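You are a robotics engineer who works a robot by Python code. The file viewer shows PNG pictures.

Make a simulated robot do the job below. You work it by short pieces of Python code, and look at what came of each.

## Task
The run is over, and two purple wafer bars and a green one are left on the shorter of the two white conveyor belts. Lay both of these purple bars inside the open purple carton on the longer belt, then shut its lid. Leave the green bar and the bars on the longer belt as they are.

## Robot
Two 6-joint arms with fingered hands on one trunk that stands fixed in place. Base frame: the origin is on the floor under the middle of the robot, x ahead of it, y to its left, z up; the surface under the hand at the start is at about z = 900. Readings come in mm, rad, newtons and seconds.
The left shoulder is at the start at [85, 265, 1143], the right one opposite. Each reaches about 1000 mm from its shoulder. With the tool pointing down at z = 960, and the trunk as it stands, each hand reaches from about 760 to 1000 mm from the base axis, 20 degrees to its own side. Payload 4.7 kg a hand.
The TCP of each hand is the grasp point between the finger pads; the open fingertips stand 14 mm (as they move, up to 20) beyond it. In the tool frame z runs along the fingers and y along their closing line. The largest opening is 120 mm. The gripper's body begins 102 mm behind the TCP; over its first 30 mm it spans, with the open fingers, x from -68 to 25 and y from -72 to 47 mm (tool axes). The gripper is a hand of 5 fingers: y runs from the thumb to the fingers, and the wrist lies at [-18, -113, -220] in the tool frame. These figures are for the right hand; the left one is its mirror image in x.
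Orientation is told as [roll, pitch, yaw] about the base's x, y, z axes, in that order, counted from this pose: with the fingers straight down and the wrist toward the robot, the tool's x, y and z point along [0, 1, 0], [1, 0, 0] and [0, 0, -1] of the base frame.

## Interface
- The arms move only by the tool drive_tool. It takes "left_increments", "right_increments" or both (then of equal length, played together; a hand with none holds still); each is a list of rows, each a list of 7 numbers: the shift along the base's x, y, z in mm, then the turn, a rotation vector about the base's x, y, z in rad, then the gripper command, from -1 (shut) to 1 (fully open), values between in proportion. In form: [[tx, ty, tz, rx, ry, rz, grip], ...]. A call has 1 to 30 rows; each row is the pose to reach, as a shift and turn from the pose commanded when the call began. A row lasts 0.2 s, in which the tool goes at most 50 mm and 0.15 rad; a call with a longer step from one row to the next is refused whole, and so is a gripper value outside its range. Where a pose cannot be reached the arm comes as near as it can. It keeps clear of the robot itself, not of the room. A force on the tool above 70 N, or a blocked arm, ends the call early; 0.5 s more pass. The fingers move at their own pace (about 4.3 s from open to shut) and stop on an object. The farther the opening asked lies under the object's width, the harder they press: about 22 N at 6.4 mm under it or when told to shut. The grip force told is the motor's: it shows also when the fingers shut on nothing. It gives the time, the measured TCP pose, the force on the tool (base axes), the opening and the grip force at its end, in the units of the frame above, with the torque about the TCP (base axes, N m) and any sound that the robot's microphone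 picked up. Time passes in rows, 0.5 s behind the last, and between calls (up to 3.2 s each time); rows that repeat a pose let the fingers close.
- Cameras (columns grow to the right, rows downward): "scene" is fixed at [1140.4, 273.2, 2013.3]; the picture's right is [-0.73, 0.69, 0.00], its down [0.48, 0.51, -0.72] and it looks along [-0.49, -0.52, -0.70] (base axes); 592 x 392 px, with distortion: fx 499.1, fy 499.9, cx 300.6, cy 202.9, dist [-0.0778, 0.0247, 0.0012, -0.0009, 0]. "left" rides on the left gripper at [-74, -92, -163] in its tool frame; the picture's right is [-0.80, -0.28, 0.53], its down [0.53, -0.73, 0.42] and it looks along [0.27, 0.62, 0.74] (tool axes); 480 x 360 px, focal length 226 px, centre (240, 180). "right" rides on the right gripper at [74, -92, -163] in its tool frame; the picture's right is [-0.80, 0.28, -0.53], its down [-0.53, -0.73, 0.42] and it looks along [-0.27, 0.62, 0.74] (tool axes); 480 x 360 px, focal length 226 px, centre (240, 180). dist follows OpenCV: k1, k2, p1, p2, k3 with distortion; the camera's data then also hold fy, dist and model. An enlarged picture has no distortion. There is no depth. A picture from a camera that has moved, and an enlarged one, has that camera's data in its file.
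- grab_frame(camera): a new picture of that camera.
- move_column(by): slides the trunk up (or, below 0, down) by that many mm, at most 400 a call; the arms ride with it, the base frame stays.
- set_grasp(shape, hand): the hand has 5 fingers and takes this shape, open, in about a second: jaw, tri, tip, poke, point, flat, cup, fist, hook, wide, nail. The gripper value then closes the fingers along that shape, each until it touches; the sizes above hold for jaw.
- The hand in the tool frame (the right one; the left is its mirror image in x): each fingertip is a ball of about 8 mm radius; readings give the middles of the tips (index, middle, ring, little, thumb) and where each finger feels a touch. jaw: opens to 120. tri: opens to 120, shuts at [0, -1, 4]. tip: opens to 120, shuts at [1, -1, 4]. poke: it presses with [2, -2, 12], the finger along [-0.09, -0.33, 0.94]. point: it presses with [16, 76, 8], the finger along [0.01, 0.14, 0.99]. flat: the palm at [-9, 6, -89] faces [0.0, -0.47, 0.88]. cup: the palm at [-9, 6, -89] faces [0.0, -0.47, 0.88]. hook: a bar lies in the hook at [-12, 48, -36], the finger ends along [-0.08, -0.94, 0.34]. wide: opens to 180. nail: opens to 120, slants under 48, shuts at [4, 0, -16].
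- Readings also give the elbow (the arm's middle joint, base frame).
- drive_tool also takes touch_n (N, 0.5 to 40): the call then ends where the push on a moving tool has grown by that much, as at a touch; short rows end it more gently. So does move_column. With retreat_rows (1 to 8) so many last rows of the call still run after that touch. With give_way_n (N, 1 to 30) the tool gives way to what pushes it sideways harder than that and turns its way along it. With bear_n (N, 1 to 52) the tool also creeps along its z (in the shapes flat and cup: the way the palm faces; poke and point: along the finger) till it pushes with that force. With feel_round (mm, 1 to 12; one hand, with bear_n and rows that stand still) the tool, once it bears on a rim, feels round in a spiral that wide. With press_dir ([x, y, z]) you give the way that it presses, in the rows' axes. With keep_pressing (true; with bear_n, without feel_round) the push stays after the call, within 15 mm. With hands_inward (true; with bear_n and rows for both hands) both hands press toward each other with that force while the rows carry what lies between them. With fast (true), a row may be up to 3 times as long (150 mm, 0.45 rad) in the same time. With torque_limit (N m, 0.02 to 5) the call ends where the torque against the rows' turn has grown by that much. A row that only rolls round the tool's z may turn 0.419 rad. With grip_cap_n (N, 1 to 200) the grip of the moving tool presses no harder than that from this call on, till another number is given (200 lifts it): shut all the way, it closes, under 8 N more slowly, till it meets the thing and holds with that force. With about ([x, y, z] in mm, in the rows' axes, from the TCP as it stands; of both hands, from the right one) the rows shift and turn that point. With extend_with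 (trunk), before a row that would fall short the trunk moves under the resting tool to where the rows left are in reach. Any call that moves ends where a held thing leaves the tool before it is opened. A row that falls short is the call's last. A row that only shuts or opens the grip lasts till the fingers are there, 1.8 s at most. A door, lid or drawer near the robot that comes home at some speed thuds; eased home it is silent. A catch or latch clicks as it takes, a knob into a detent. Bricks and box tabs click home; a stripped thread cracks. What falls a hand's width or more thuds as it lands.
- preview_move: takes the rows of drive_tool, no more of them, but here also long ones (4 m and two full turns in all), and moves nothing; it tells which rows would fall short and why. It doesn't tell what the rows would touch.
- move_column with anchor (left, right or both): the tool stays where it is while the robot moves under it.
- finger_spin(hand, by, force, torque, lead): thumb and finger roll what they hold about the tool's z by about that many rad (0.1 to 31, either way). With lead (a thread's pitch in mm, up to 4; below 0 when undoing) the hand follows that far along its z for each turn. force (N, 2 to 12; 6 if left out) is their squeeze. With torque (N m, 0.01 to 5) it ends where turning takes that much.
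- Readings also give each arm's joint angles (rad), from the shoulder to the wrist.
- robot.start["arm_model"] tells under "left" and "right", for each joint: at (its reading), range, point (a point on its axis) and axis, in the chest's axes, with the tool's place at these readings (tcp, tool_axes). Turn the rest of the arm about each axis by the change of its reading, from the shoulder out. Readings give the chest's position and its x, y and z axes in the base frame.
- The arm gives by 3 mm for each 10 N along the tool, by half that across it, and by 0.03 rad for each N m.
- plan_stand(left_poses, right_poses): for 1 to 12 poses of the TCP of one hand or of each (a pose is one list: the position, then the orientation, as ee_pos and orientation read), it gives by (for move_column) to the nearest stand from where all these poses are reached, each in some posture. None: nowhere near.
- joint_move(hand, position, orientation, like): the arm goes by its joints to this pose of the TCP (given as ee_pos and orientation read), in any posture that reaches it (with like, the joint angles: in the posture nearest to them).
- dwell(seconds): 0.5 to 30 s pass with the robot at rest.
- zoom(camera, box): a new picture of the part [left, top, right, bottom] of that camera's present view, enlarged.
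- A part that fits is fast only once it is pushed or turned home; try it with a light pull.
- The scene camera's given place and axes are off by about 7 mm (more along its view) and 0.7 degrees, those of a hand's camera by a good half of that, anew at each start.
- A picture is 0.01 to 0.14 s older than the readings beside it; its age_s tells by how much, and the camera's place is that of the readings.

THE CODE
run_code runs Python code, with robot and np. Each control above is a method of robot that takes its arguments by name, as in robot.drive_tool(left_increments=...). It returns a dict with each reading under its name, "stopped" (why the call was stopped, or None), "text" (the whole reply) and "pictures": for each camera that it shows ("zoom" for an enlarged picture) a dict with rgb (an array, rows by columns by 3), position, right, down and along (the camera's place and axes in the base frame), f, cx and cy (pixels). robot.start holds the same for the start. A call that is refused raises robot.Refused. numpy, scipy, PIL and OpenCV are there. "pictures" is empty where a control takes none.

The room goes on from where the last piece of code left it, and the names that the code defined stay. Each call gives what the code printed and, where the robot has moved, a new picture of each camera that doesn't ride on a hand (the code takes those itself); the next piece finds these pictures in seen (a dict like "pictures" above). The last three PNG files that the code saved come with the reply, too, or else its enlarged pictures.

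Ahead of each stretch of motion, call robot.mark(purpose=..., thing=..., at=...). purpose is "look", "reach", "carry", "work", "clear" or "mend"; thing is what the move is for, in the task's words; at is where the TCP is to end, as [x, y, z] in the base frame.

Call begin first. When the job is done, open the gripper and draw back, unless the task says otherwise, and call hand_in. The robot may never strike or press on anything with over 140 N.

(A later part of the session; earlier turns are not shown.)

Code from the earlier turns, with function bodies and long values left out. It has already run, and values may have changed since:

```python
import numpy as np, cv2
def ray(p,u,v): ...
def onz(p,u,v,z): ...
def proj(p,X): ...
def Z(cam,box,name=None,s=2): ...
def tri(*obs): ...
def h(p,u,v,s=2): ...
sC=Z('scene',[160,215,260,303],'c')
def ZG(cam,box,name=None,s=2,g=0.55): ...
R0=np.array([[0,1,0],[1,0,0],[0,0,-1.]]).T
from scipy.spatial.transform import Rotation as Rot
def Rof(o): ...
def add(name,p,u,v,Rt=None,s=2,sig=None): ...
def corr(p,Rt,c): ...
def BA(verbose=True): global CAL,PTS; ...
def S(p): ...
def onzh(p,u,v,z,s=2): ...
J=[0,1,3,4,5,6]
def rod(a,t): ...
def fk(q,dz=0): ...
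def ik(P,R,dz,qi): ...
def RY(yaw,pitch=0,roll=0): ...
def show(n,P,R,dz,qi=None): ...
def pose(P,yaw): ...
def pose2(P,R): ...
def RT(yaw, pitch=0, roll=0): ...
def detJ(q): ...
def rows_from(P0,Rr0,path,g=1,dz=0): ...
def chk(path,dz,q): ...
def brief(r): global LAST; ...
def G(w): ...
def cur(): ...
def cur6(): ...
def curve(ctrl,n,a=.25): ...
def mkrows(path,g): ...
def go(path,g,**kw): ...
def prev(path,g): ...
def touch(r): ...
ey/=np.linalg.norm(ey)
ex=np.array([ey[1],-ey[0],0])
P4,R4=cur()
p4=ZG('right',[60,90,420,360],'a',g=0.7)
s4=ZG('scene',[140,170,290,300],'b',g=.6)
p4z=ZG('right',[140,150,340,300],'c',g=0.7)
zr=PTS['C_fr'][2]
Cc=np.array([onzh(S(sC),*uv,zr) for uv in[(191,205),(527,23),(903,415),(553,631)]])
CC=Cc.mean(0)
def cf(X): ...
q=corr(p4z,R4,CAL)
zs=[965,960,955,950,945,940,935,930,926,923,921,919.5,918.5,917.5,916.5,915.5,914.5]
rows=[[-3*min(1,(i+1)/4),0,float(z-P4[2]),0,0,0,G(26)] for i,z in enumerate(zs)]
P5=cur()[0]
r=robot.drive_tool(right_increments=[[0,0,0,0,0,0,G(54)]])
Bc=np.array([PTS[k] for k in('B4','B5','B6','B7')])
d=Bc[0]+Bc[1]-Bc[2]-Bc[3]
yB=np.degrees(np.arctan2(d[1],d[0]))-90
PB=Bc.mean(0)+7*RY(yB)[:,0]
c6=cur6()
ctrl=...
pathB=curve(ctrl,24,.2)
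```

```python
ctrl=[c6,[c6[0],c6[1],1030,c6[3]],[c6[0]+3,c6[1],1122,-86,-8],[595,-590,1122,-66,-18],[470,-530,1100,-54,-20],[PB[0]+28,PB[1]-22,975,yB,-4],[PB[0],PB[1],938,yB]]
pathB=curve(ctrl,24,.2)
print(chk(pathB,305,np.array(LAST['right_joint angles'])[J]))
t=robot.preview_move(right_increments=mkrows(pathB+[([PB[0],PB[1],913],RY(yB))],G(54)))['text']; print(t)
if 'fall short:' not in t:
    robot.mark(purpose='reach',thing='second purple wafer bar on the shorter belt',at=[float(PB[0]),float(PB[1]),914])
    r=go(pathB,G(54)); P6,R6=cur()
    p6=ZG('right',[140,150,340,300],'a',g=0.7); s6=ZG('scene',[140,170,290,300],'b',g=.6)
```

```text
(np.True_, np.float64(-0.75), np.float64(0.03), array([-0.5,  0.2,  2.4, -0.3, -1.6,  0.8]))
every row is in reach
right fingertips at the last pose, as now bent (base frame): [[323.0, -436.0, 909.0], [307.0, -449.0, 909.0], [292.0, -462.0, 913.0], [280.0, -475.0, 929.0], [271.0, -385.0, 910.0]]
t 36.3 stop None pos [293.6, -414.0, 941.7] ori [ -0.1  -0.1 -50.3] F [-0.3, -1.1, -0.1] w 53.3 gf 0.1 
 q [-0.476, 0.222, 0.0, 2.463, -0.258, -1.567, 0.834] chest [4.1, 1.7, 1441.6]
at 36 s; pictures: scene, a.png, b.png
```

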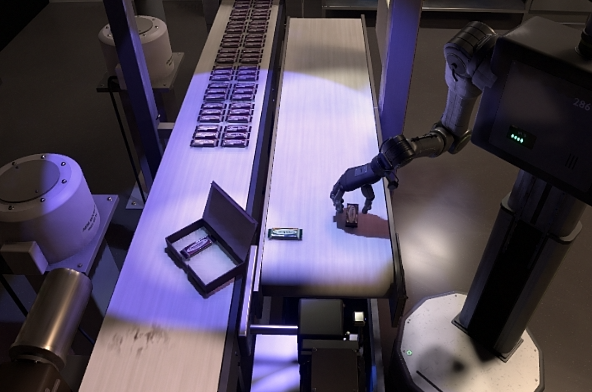

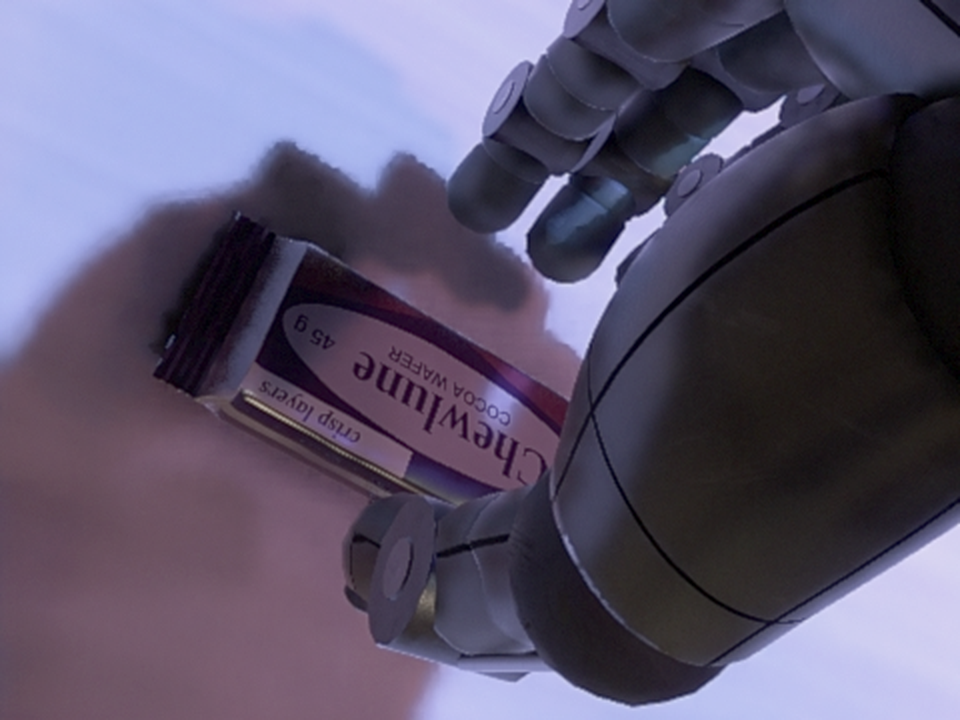

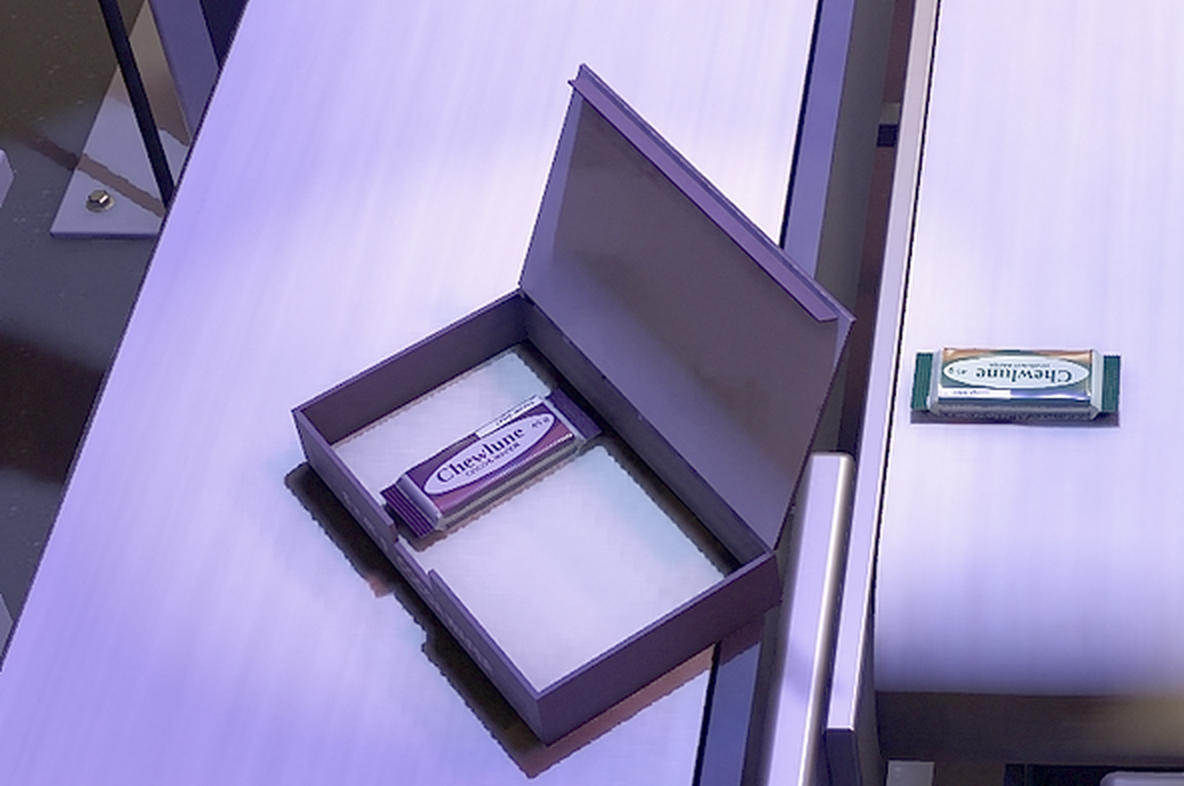

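```python
rr=robot.grab_frame(camera='right'); print([k for k in rr.keys()][:6], rr.get('right_ee_pos'))
q=corr(p6,R6,CAL)
c=[R6.T@(onzh(q,*uv,z)-P6) for uv,z in[((235,209),908.5),((154,374),908.5),((286,312),915.5),((411,453),914.7)]]; print(c)
assert abs(c[0][1]+c[1][1])/2<3
dy=(c[0][1]+c[1][1])/2*R6[:,1]
zs=[937,932,927,923,920.5,919,918,917,916.2,915.4]
rows=[[float(dy[0]),float(dy[1]),float(z-940.5),0,0,0,G(54)] for z in zs]
r=robot.drive_tool(right_increments=rows,touch_n=2); brief(r); touch(r)
```

```text
['stopped', 'text', 'taken', 'pictures'] None
[array([47.8, 20.1, 33.1]), array([ 46.3, -18. ,  33.1]), array([30.6,  2.3, 26.1]), array([ -4.1, -10. ,  27. ])]
t 38.7 stop None pos [295.9, -413.7, 913.1] ori [ -0.1  -0.1 -50.3] F [0.1, 0.3, -0.4] w 53.3 gf 0.0 
 q [-0.49, 0.195, 0.0, 2.388, -0.276, -1.477, 0.84] chest [3.9, 1.7, 1441.6]
['right_fingertips: [[7.1, 35.0, 5.1], [-12.7, 35.2, 4.4], [-32.9, 35.5, 0.4], [-50.5, 38.1, -15.0], [0.0, -37.0, 3.3]]']
at 39 s; pictures: scene
```

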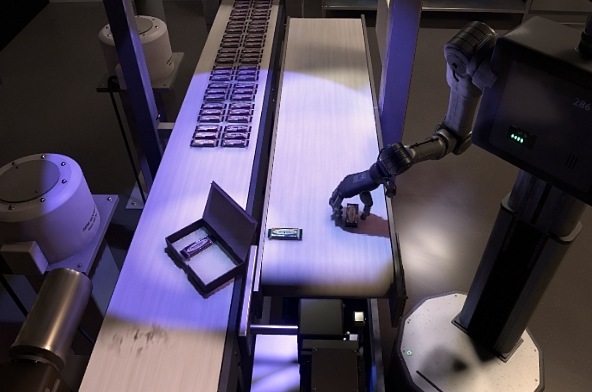

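```python
r=robot.drive_tool(right_increments=[[0,0,0,0,0,0,G(26)]],grip_cap_n=8); brief(r); touch(r)
p7=ZG('right',[140,150,340,300],'a',g=0.7); P7,R7=cur(); s7=ZG('scene',[310,175,400,240],'b',g=.6)
```

```text
t 39.9 stop None pos [296.1, -413.5, 913.2] ori [ -0.1  -0.1 -50.3] F [-0.1, 0.7, -0.4] w 31.3 gf 7.9 
 q [-0.489, 0.195, 0.0, 2.388, -0.276, -1.477, 0.838] chest [4.0, 1.9, 1441.6]
['right_fingertips: [[6.9, 25.0, 4.6], [-13.3, 24.1, 4.7], [-32.8, 23.1, 1.3], [-50.7, 22.4, -14.9], [1.4, -26.1, 4.0]]', 'right_touch: [[7.8, 18.6, 4.7], [-12.8, 16.7, 4.8], [-31.7, 16.3, 0.4], -, [1.0, -19.7, 3.7]]']
at 40 s; pictures: scene, a.png, b.png
```

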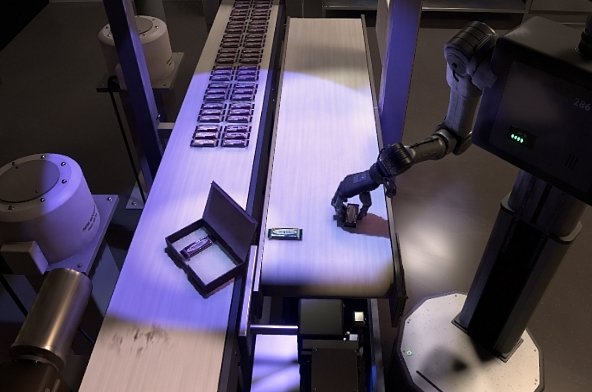

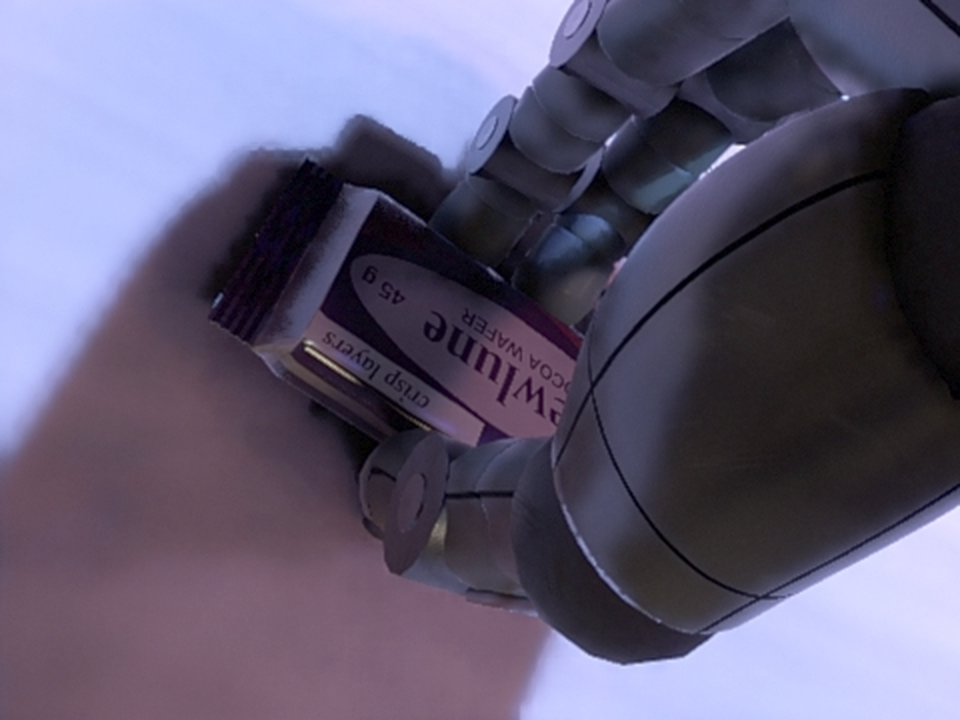

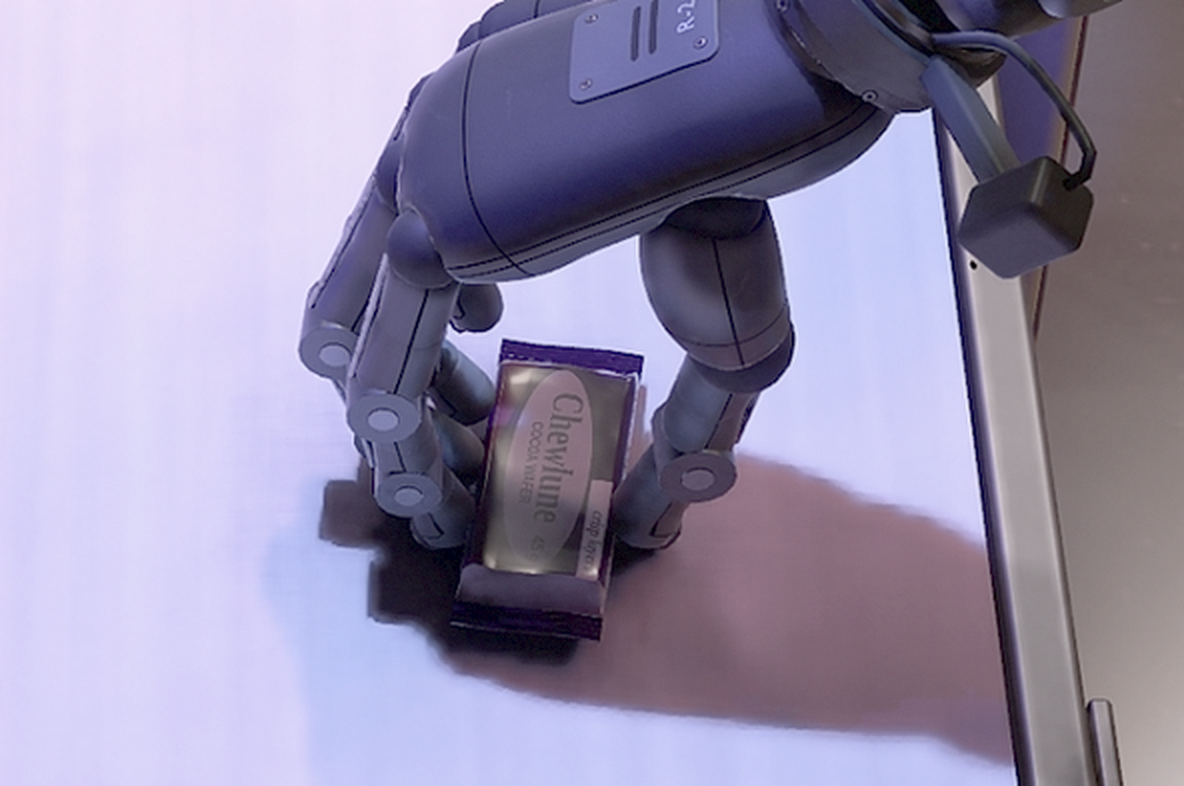

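```python
T=CC+37*ey+6.5*ex; c6=cur6(); yP=-91
ctrl=[c6,[c6[0],c6[1],950,c6[3]],[c6[0]+50,c6[1]-35,1000,yB,-6],[470,-510,1102,-54,-20],[595,-550,1125,-66,-20],[T[0]+5,T[1],1128,-86,-10],[T[0],T[1],1035,yP],[T[0],T[1],962,yP]]
pathC=curve(ctrl,24,.2)
print(chk(pathC,305,np.array(LAST['right_joint angles'])[J]),T)
t=robot.preview_move(right_increments=mkrows(pathC+[([T[0],T[1],915],RY(yP))],G(26)))['text']; print(t)
if 'fall short:' not in t:
    robot.mark(purpose='carry',thing='second purple wafer bar into the open purple carton',at=[float(T[0]),float(T[1]),917])
    r=go(pathC,G(26)); touch(r); P8,R8=cur()
    p8=ZG('right',[60,90,420,360],'a',g=0.6); s8=ZG('scene',[140,170,290,300],'b',g=.6); print(cf(P8))
```

```text
(np.True_, np.float64(-0.72), np.float64(0.01), array([ 0.7,  0.5,  0.9, -0.2, -1.6,  1.5])) [ 728.5 -563.6  937.3]
every row is in reach
right fingertips at the last pose, as now bent (base frame): [[734.0, -589.0, 911.0], [715.0, -588.0, 911.0], [695.0, -587.0, 915.0], [676.0, -585.0, 931.0], [729.0, -538.0, 912.0]]
t 45.9 stop None pos [728.6, -564.7, 963.7] ori [  0.   -0.2 -90.9] F [-0.3, 0.0, -0.9] w 30.5 gf 8.1 
 q [0.696, 0.457, 0.0, 0.963, -0.229, -1.634, 1.468] chest [7.1, 0.6, 1441.4]
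['right_fingertips: [[7.1, 23.6, 5.5], [-13.3, 24.1, 4.7], [-33.0, 23.5, -0.2], [-51.3, 20.8, -15.8], [-0.4, -27.1, 3.9]]', 'right_touch: [[7.4, 18.0, 5.7], [-12.8, 17.1, 4.5], [-33.4, 16.1, 0.0], -, [-0.1, -18.6, 4.1]]']
[  6.7  35.9 963.7]
at 46 s; pictures: scene, a.png, b.png
```

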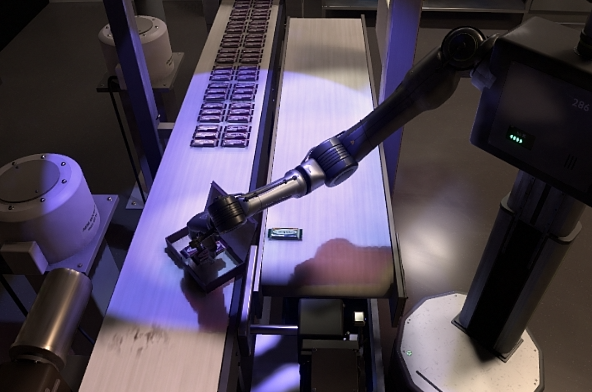

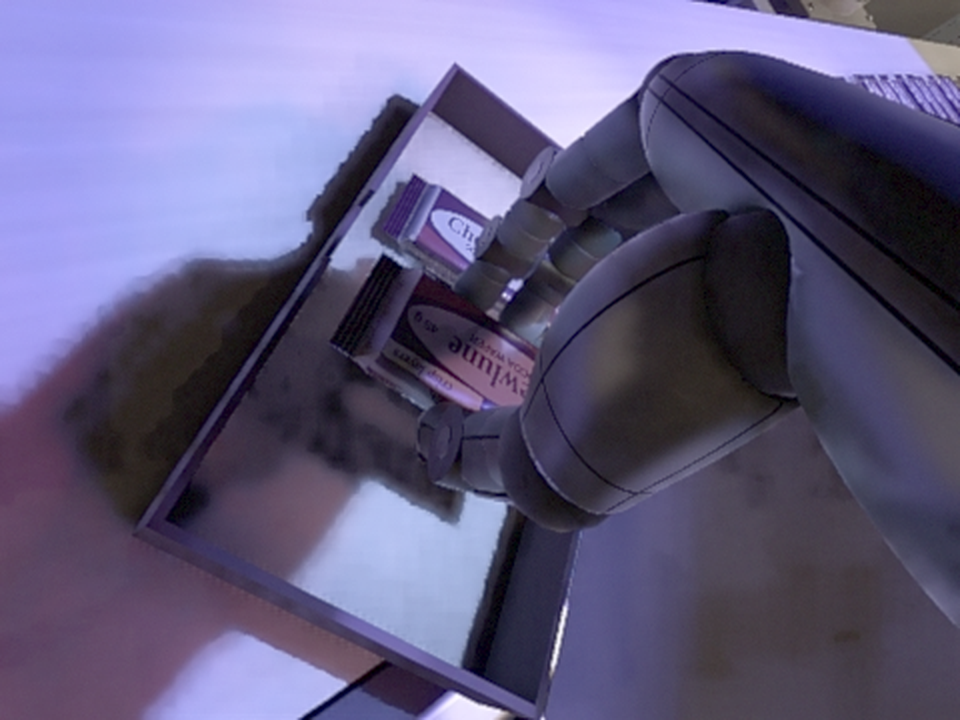

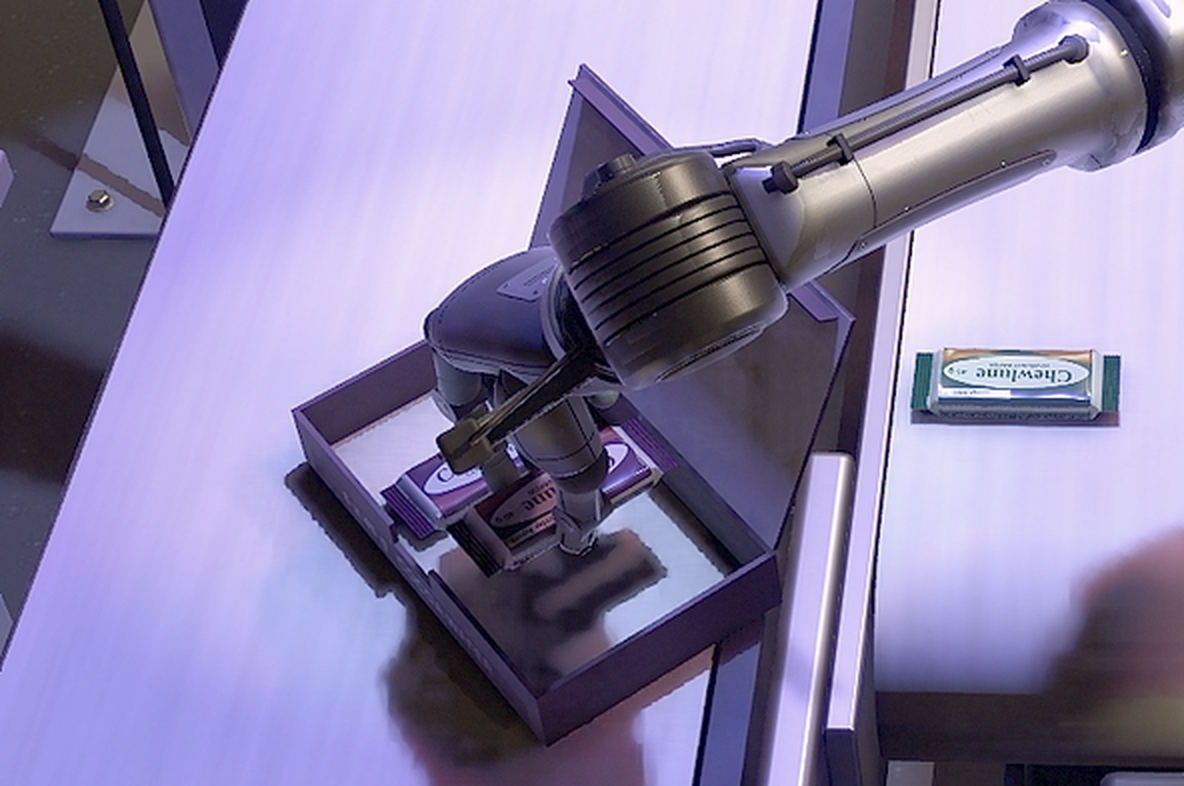

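```python
e=[cf(onzh(S(s8),*uv,P8[2]-6)) for uv in[(633,418),(679,463),(442,531),(490,578)]]; print(e)
print([cf(onzh(corr(p8,R8,CAL),*uv,zr)) for uv in[(455,62),(135,530),(540,718)]])
print([cf(onzh(S(s6),*uv,911)) for uv in[(380,492),(420,538),(559,391),(600,432)]])
assert max(abs(x[0]) for x in e)<57
zs=[959,954,949,944,939,934,929,925,922,920,918.8,917.8,916.8,915.8,914.8]
rows=[[0,0,float(z-P8[2]),0,0,0,G(26)] for z in zs]
r=robot.drive_tool(right_increments=rows,touch_n=1.5); brief(r); touch(r)
P9=cur()[0]
if P9[2]<920:
    robot.mark(purpose='clear',thing='second purple wafer bar, laid in the carton',at=[float(x) for x in P9])
    r=robot.drive_tool(right_increments=[[0,0,.5,0,0,0,G(52)]]); brief(r); touch(r)
p9=ZG('right',[60,60,460,360],'a',g=0.6); s9=ZG('scene',[140,170,290,300],'b',g=.6)
```

```text
[array([-52.1,  16.2, 957.7]), array([-53.3,  54.1, 957.7]), array([ 53.5,  18.6, 957.7]), array([ 50.8,  56.7, 957.7])]
[array([  66.4, -117.2,  937.3]), array([ 66.7, 115.3, 937.3]), array([-66.7, 111.9, 937.3])]
[array([ 50.6, -61.3, 911. ]), array([ 50.2, -23.3, 911. ]), array([-51.8, -62.1, 911. ]), array([-52.8, -25.4, 911. ])]
t 49.2 stop stopped in row 14 (right hand): the force on the tool changed by as much as was asked; the commanded pose now lies on the row's line, as far along as the tool got pos [729.0, -563.9, 917.2] ori [ -0.1  -0.2 -90.9] F [-0.2, -0.4, 0.9] w 29.8 gf 8.3 
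 q [0.705, 0.428, 0.0, 0.82, -0.251, -1.506, 1.517] chest [7.0, 0.6, 1441.4]
['right_fingertips: [[7.1, 23.6, 5.5], [-13.3, 24.1, 4.7], [-33.0, 23.5, -0.2], [-51.3, 20.8, -15.8], [-0.4, -27.1, 3.9]]', 'right_touch: [[7.2, 18.1, 4.9], [-11.8, 17.2, 5.4], [-33.4, 15.6, -0.2], -, [0.3, -21.0, 5.4]]']
t 50.7 stop None pos [727.6, -564.1, 917.8] ori [ -0.1  -0.2 -90.9] F [0.1, 0.2, -0.2] w 50.1 gf 0.1 
 q [0.7, 0.428, 0.0, 0.829, -0.251, -1.511, 1.517] chest [7.0, 0.7, 1441.4]
['right_fingertips: [[6.7, 34.0, 5.6], [-12.1, 35.0, 4.9], [-32.5, 34.7, 0.1], [-51.7, 36.6, -14.2], [0.6, -35.9, 4.1]]', 'right_touch: [-, -, -, -, [3.6, -40.8, 14.6]]']
at 51 s; pictures: scene, a.png, b.png
```

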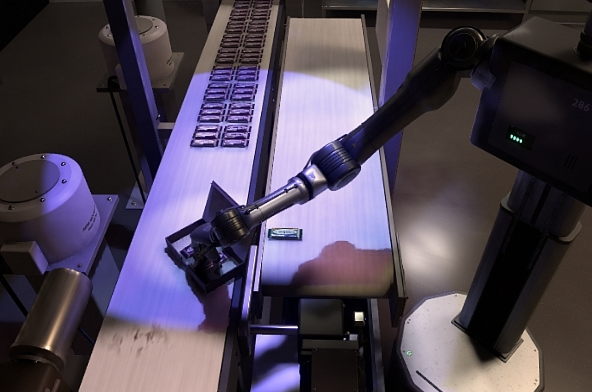

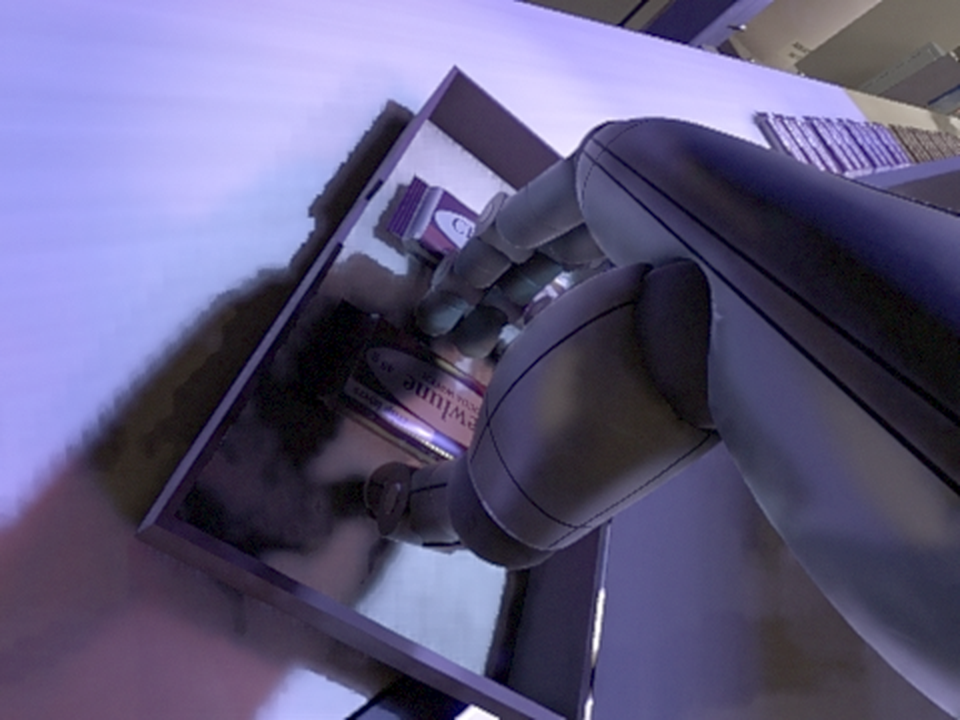

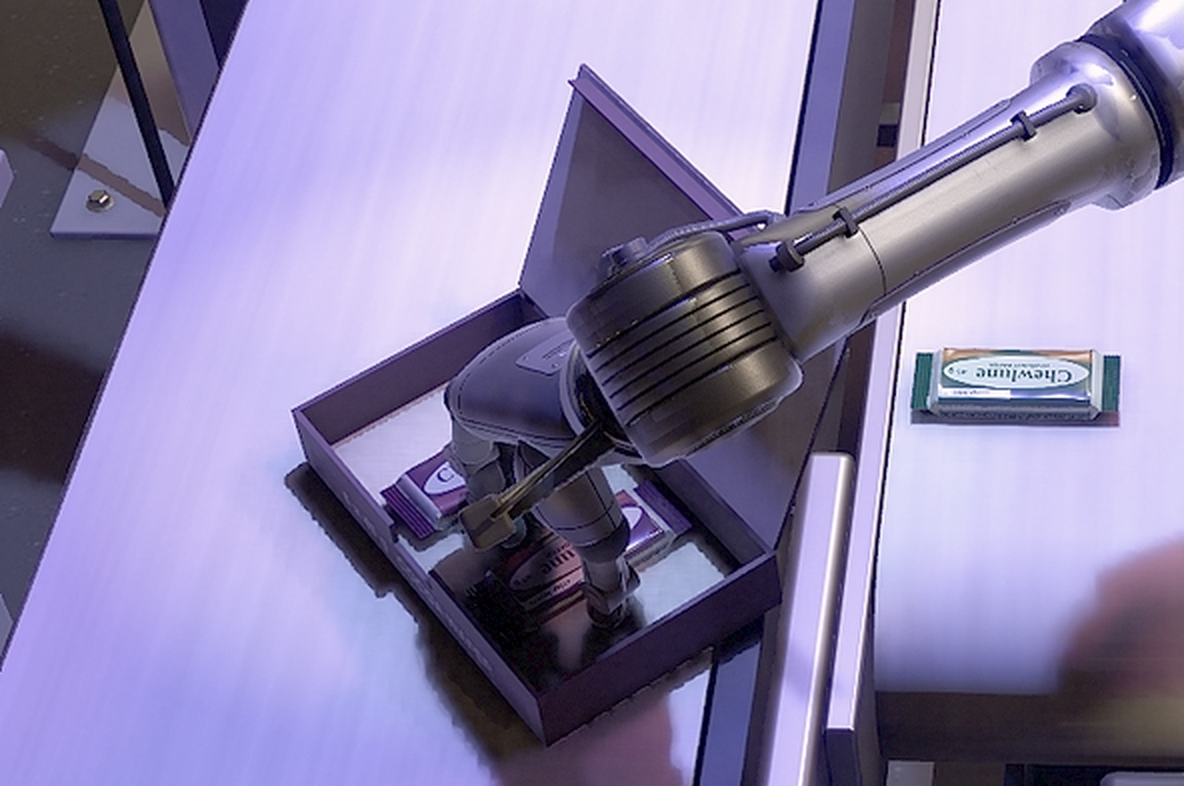

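```python
HG=CC-65*ex; HG[2]=938.
def lidpt(p,uv,yy):
    o,d=ray(*h(S(p),*uv)); X=o+d*((HG+yy*ey-o)@ey)/(d@ey); r=X-HG; return X,round(np.hypot(r@ex,r[2]),1),round(np.degrees(np.arctan2(r[2],r@ex)),1)
print(lidpt(s9,(584,64),-113),lidpt(s6,(855,319),113))
TH=np.array([0,-69.6,3.4]); ez=np.array([0,0,1.])
def arc(a,rad,off): a=np.radians(a); return HG+rad*(np.cos(a)*ex+np.sin(a)*ez)+off*(-np.sin(a)*ex+np.cos(a)*ez)
def tcp(X,yw,pt): return np.r_[X-RY(yw,pt)@TH,yw,pt]
yL,pL=-40,-15
X0=arc(116.5,116,24); print(X0,tcp(X0,yL,pL)); c6=cur6()
ctrl=[c6,[c6[0],c6[1],1000,c6[3]],[c6[0],c6[1]-10,1095,-75,-8],tcp(X0+[25,0,62],-46,pL),tcp(X0+[-6,0,42],yL,pL),tcp(X0,yL,pL)]
pathL=curve(ctrl,19,.25)
gL=[]
for p_,r_ in pathL:
    gL.append(G(52) if p_[2]<960 else 1.); print(p_,p_+r_@TH,p_+r_@[-60,50,-15],gL[-1])
pathS=[(tcp(arc(a,111,11),yL,pL)[:3],RY(yL,pL)) for a in(100,80,60,40,20,0,-3)]
print(chk(pathL+pathS,305,np.array(LAST['right_joint angles'])[J])); prev(pathL+pathS,1)
```

```text
(array([ 590.8, -704.6, 1056.1]), np.float64(130.8), np.float64(115.5)) (array([ 605.9, -479.2, 1057.1]), np.float64(131.8), np.float64(115.4))
[ 581.5 -590.8 1031.1] [ 632.4 -633.4 1052.4  -40.   -15. ]
[ 727.6 -564.1  922.3] [ 728.6 -494.5  918.7] [ 666.9 -613.2  937.5] -0.1333333333333333
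[ 727.6 -564.2  932.9] [ 728.5 -494.6  929.3] [ 666.9 -613.3  948.1] -0.1333333333333333
[ 727.6 -564.4  949.5] [ 728.1 -494.8  945.7] [ 667.2 -613.8  964.8] -0.1333333333333333
[ 727.4 -565.   972.1] [ 726.9 -495.5  967.8] [ 667.8 -615.3  987.8] 1.0
[ 726.8 -566.6  999.7] [ 723.9 -497.2  994.4] [ 669.  -618.7 1016.1] 1.0
[ 725.3 -569.5 1026.5] [ 718.8 -500.5 1019.4] [ 670.3 -624.1 1044. ] 1.0
[ 722.5 -573.7 1049.3] [ 711.3 -505.5 1040.3] [ 671.2 -631.4 1068.3] 1.0
[ 718.  -579.2 1067.3] [ 701.7 -512.3 1056.2] [ 671.  -640.  1087.7] 1.0
[ 711.6 -586.  1081.1] [ 690.2 -520.9 1068.1] [ 669.4 -649.8 1102.9] 1.0
[ 703.2 -593.9 1091.5] [ 676.9 -531.1 1076.7] [ 666.1 -660.3 1114.5] 1.0
[ 693.4 -602.5 1099. ] [ 662.1 -542.4 1082.6] [ 661.4 -671.2 1123.1] 1.0
[ 682.1 -611.4 1103.9] [ 646.3 -554.3 1086.1] [ 655.7 -682.1 1128.9] 1.0
[ 669.6 -620.1 1106.2] [ 629.5 -566.5 1087.2] [ 648.8 -692.4 1132.1] 1.0
[ 655.8 -627.8 1105.9] [ 611.6 -577.9 1085.7] [ 640.7 -701.2 1132.5] 1.0
[ 641.2 -632.7 1100.2] [ 593.3 -586.6 1079.2] [ 631.7 -706.8 1127.4] 1.0
[ 632.  -633.7 1083.6] [ 581.9 -590.2 1062.3] [ 626.3 -708.2 1111. ] 1.0
[ 631.  -633.5 1067.2] [ 580.3 -590.7 1045.9] [ 626.2 -708.  1094.6] 1.0
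[ 631.8 -633.4 1056.8] [ 581.  -590.8 1035.5] [ 627.2 -707.9 1084.2] 1.0
[ 632.4 -633.4 1052.4] [ 581.5 -590.8 1031.1] [ 627.8 -707.9 1079.8] 1.0
(np.True_, np.float64(-1.36), np.float64(0.27), array([ 0.7,  0.6,  0.8, -0. , -0.7,  0.7]))
every row is in reach
right fingertips at the last pose, as now bent (base frame): [[848.0, -663.0, 969.0], [835.0, -679.0, 969.0], [822.0, -693.0, 974.0], [809.0, -706.0, 988.0], [791.0, -624.0, 952.0]]
at 51 s; pictures: scene
```

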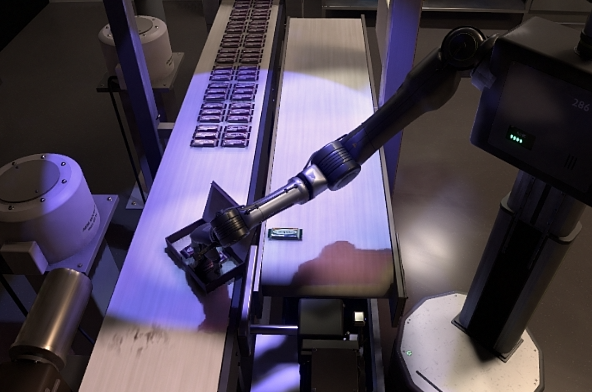

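```python
X0=arc(116.5,117,25)
ctrl=[c6,[c6[0],c6[1],1000,c6[3]],[c6[0],c6[1]-10,1098,-75,-8],tcp(X0+[22,0,70],-46,pL),tcp(X0+[-8,0,48],yL,pL),tcp(X0,yL,pL)]
pathL=curve(ctrl,20,.25); gL=[G(52) if p_[2]<960 else 1. for p_,_ in pathL]
robot.mark(purpose='reach',thing='lid of the purple carton',at=[float(x) for x in pathL[-1][0]])
r=go(pathL,gL); touch(r); P10,R10=cur(); print(P10+R10@r['right_fingertips'][4])
p10=ZG('right',[60,90,420,360],'a',g=0.6); s10=ZG('scene',[140,150,300,300],'b',g=.6)
```

```text
t 55.3 stop None pos [631.0, -632.4, 1055.8] ori [  0.2 -14.7 -40. ] F [0.1, 0.4, 0.1] w 113.4 gf 0.0 
 q [0.176, 0.833, 0.0, 1.761, 0.175, -1.274, 0.904] chest [5.9, 0.4, 1440.9]
['right_fingertips: [[7.6, 67.7, 4.3], [-13.2, 68.2, 4.4], [-32.6, 67.9, 1.0], [-51.3, 67.1, -21.8], [-0.1, -68.4, 2.0]]']
[ 580.7 -590.2 1036.5]
at 57 s; pictures: scene, a.png, b.png
```

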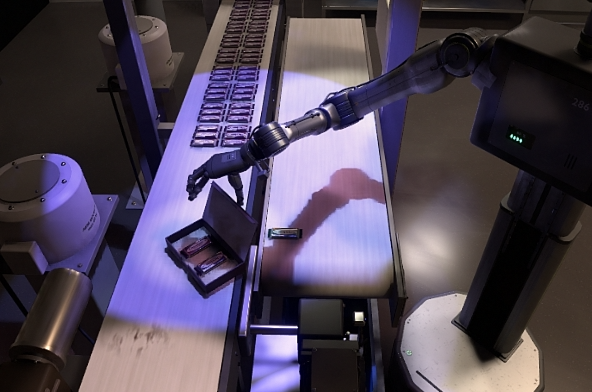

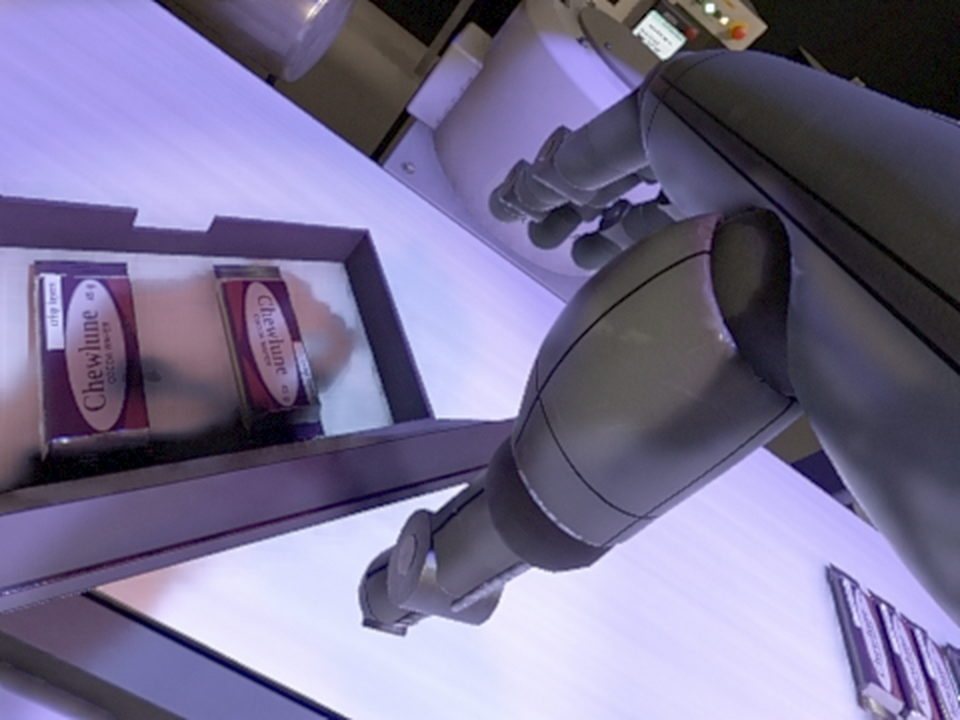

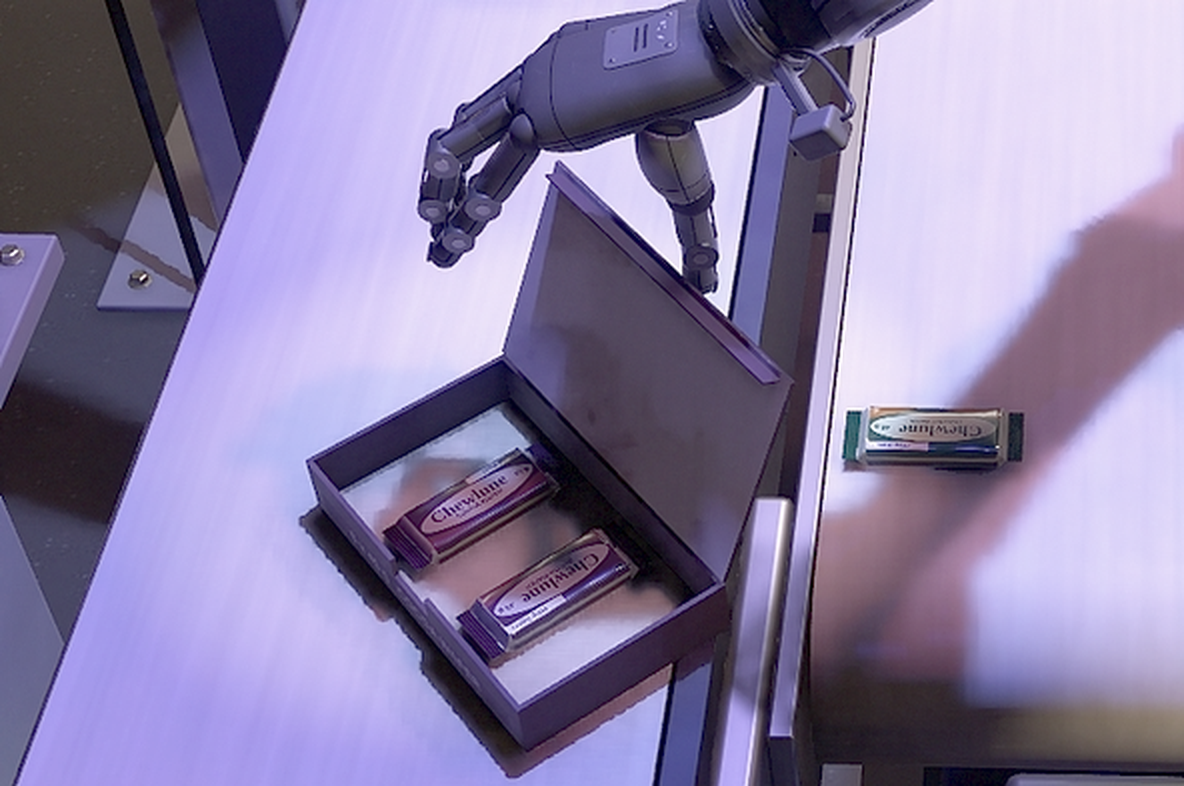

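```python
def rad(a): return 110+7*a/116.
Pend=tcp(arc(0,110,12),yL,pL)[:3]
robot.mark(purpose='work',thing='shut the lid of the purple carton',at=[float(x) for x in Pend])
def sweep(A,offs): return [(tcp(arc(a,rad(a),o),yL,pL)[:3],RY(yL,pL)) for a,o in zip(A,offs)]
CMD=pathL[-1][0]
def gocmd(path,**kw):
    global CMD
    rows=[[float(x) for x in (p_-CMD)]+[0,0,0,1] for p_,_ in path]
    r=robot.drive_tool(right_increments=rows,**kw); CMD=path[-1][0]; brief(r); touch(r); return r
r=gocmd(sweep([116.5,116,113.5,109,104,99,95,92],[22,17,13,12,12,12,12,12]))
p11=ZG('right',[60,90,420,360],'a',g=0.6); s11=ZG('scene',[140,150,300,300],'b',g=.6)
```

```text
t 59.8 stop None pos [689.6, -638.4, 1076.8] ori [  0.3 -14.7 -40.2] F [-0.4, -0.1, 0.2] w 113.4 gf 0.0 
 q [0.333, 0.794, 0.0, 1.606, 0.169, -1.269, 0.817] chest [6.3, 0.4, 1440.9]
['right_fingertips: [[7.6, 67.7, 4.3], [-13.2, 68.2, 4.4], [-32.6, 67.9, 1.0], [-51.3, 67.1, -21.8], [-0.1, -68.4, 2.0]]']
at 62 s; pictures: scene, a.png, b.png
```

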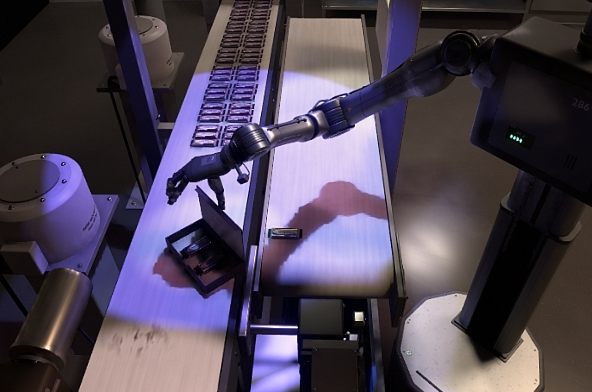

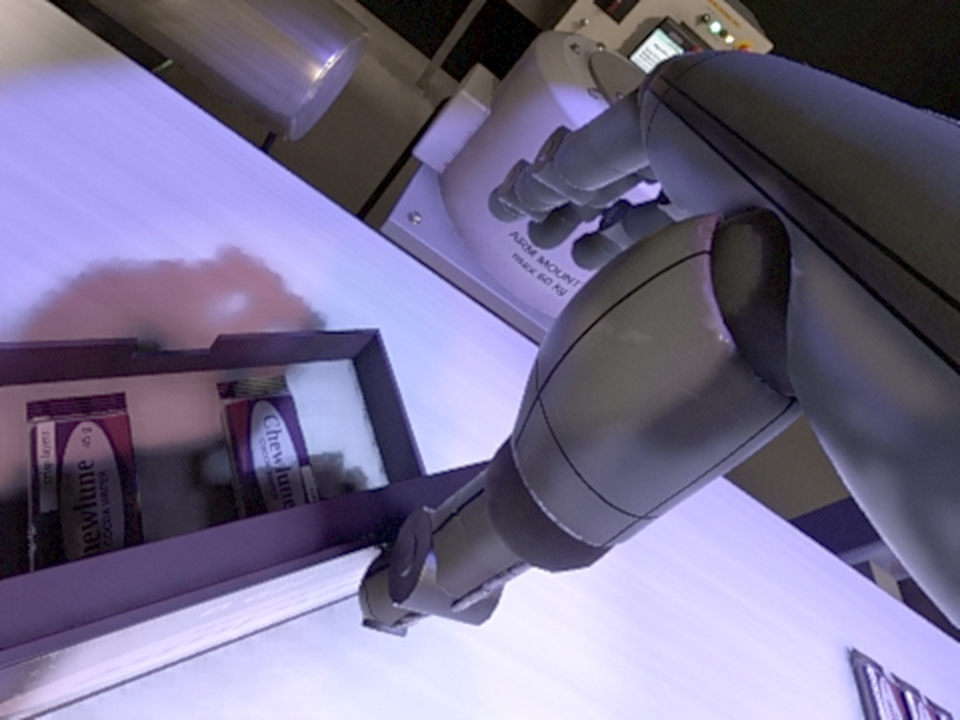

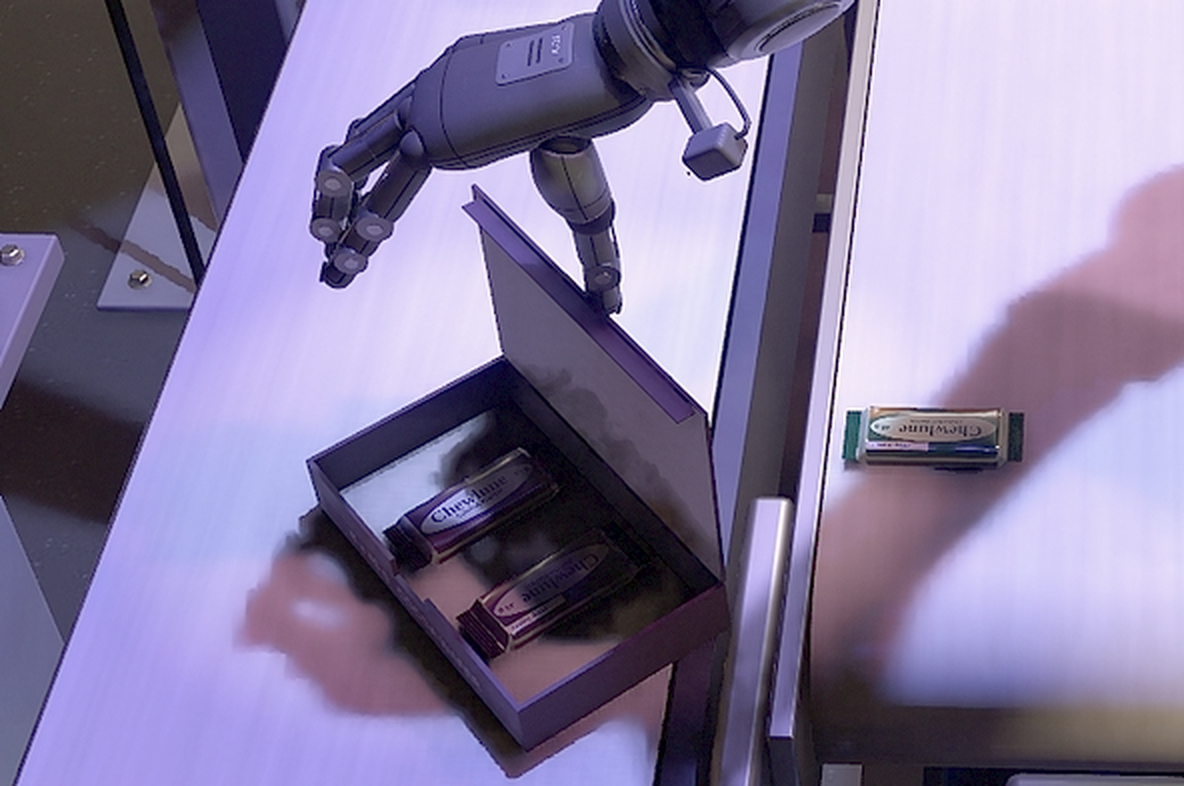

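```python
A=[90,86,80,73,66,59,52,45,38,31,25,20,15.5,12,9.5,8]
r=gocmd(sweep(A,[12]*8+[13]*8)); P12,R12=cur(); print(cf(P12+R12@r['right_fingertips'][4]))
p12=ZG('right',[60,90,420,360],'a',g=0.6); s12=ZG('scene',[150,205,270,305],'b',g=.6)
```

```text
t 67.1 stop None pos [812.5, -647.1, 990.9] ori [  0.3 -14.8 -40. ] F [0.4, -0.1, -0.1] w 113.4 gf 0.0 
 q [0.632, 0.606, 0.0, 0.911, 0.002, -0.859, 0.717] chest [7.3, 0.5, 1442.5]
['right_fingertips: [[7.6, 67.7, 4.3], [-13.2, 68.2, 4.4], [-32.6, 67.9, 1.0], [-51.3, 67.1, -21.8], [-0.1, -68.4, 2.0]]', 'heard: click']
[ 43.   -2.  971.4]
at 69 s; pictures: scene, a.png, b.png
```

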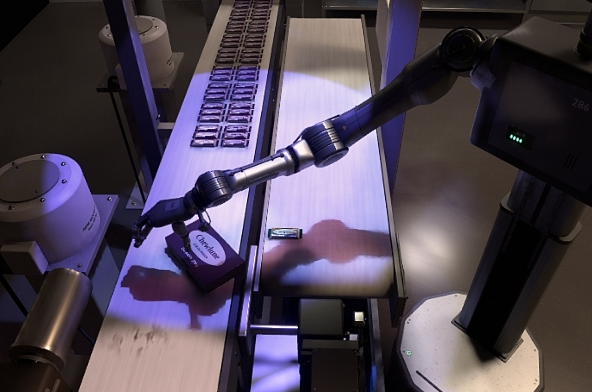

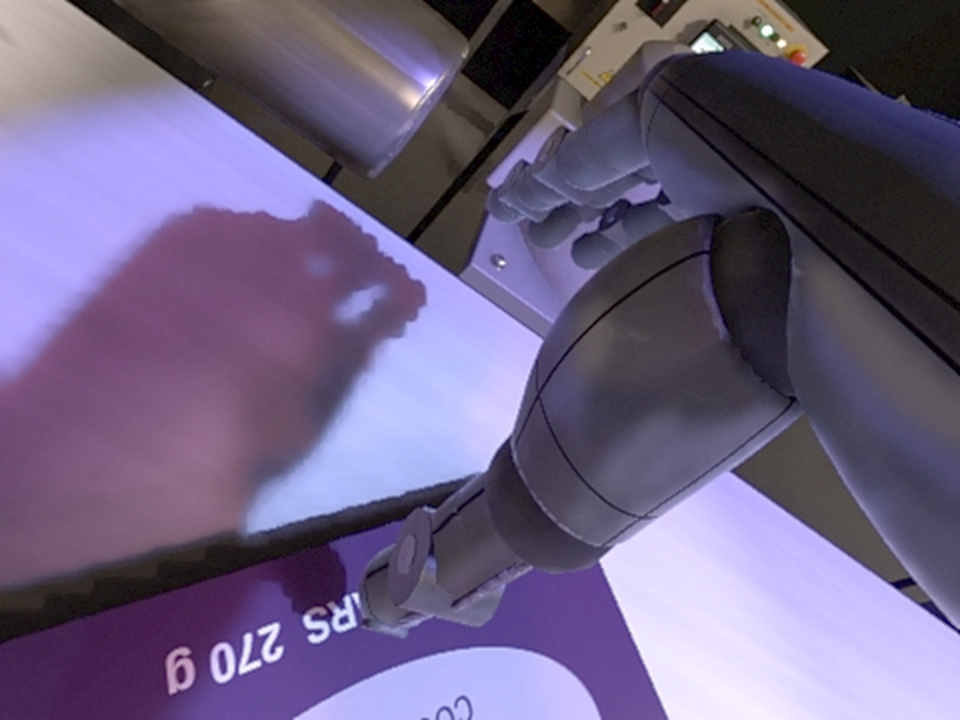

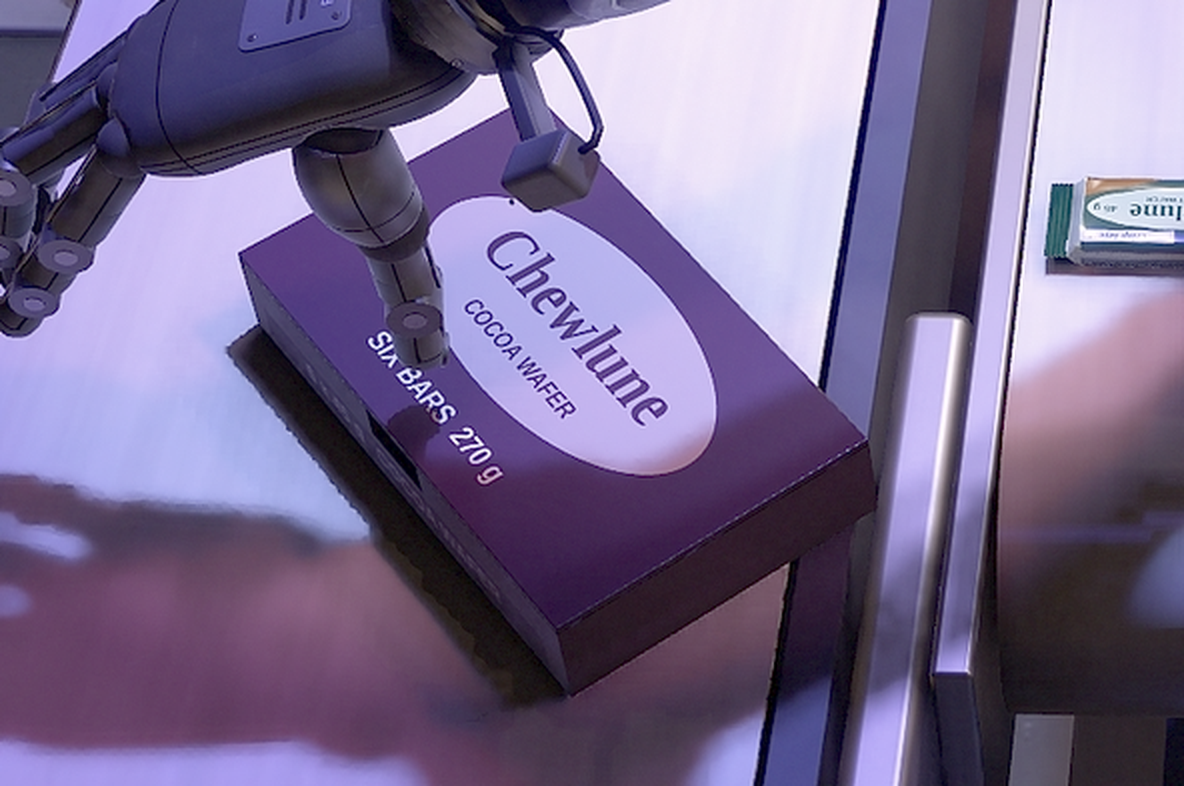

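```python
s13=ZG('scene',[188,255,254,302],'a',g=.45); s14=ZG('scene',[155,228,215,282],'b',g=.45)
for uv in[(238,253),(557,627),(866,438)]: print(cf(onzh(S(s12),*uv,940.5)))
```

```text
[  65.2 -112.4  940.5]
[ 64.  113.  940.5]
[-65.  112.4 940.5]
at 72 s; pictures: a.png, b.png
```

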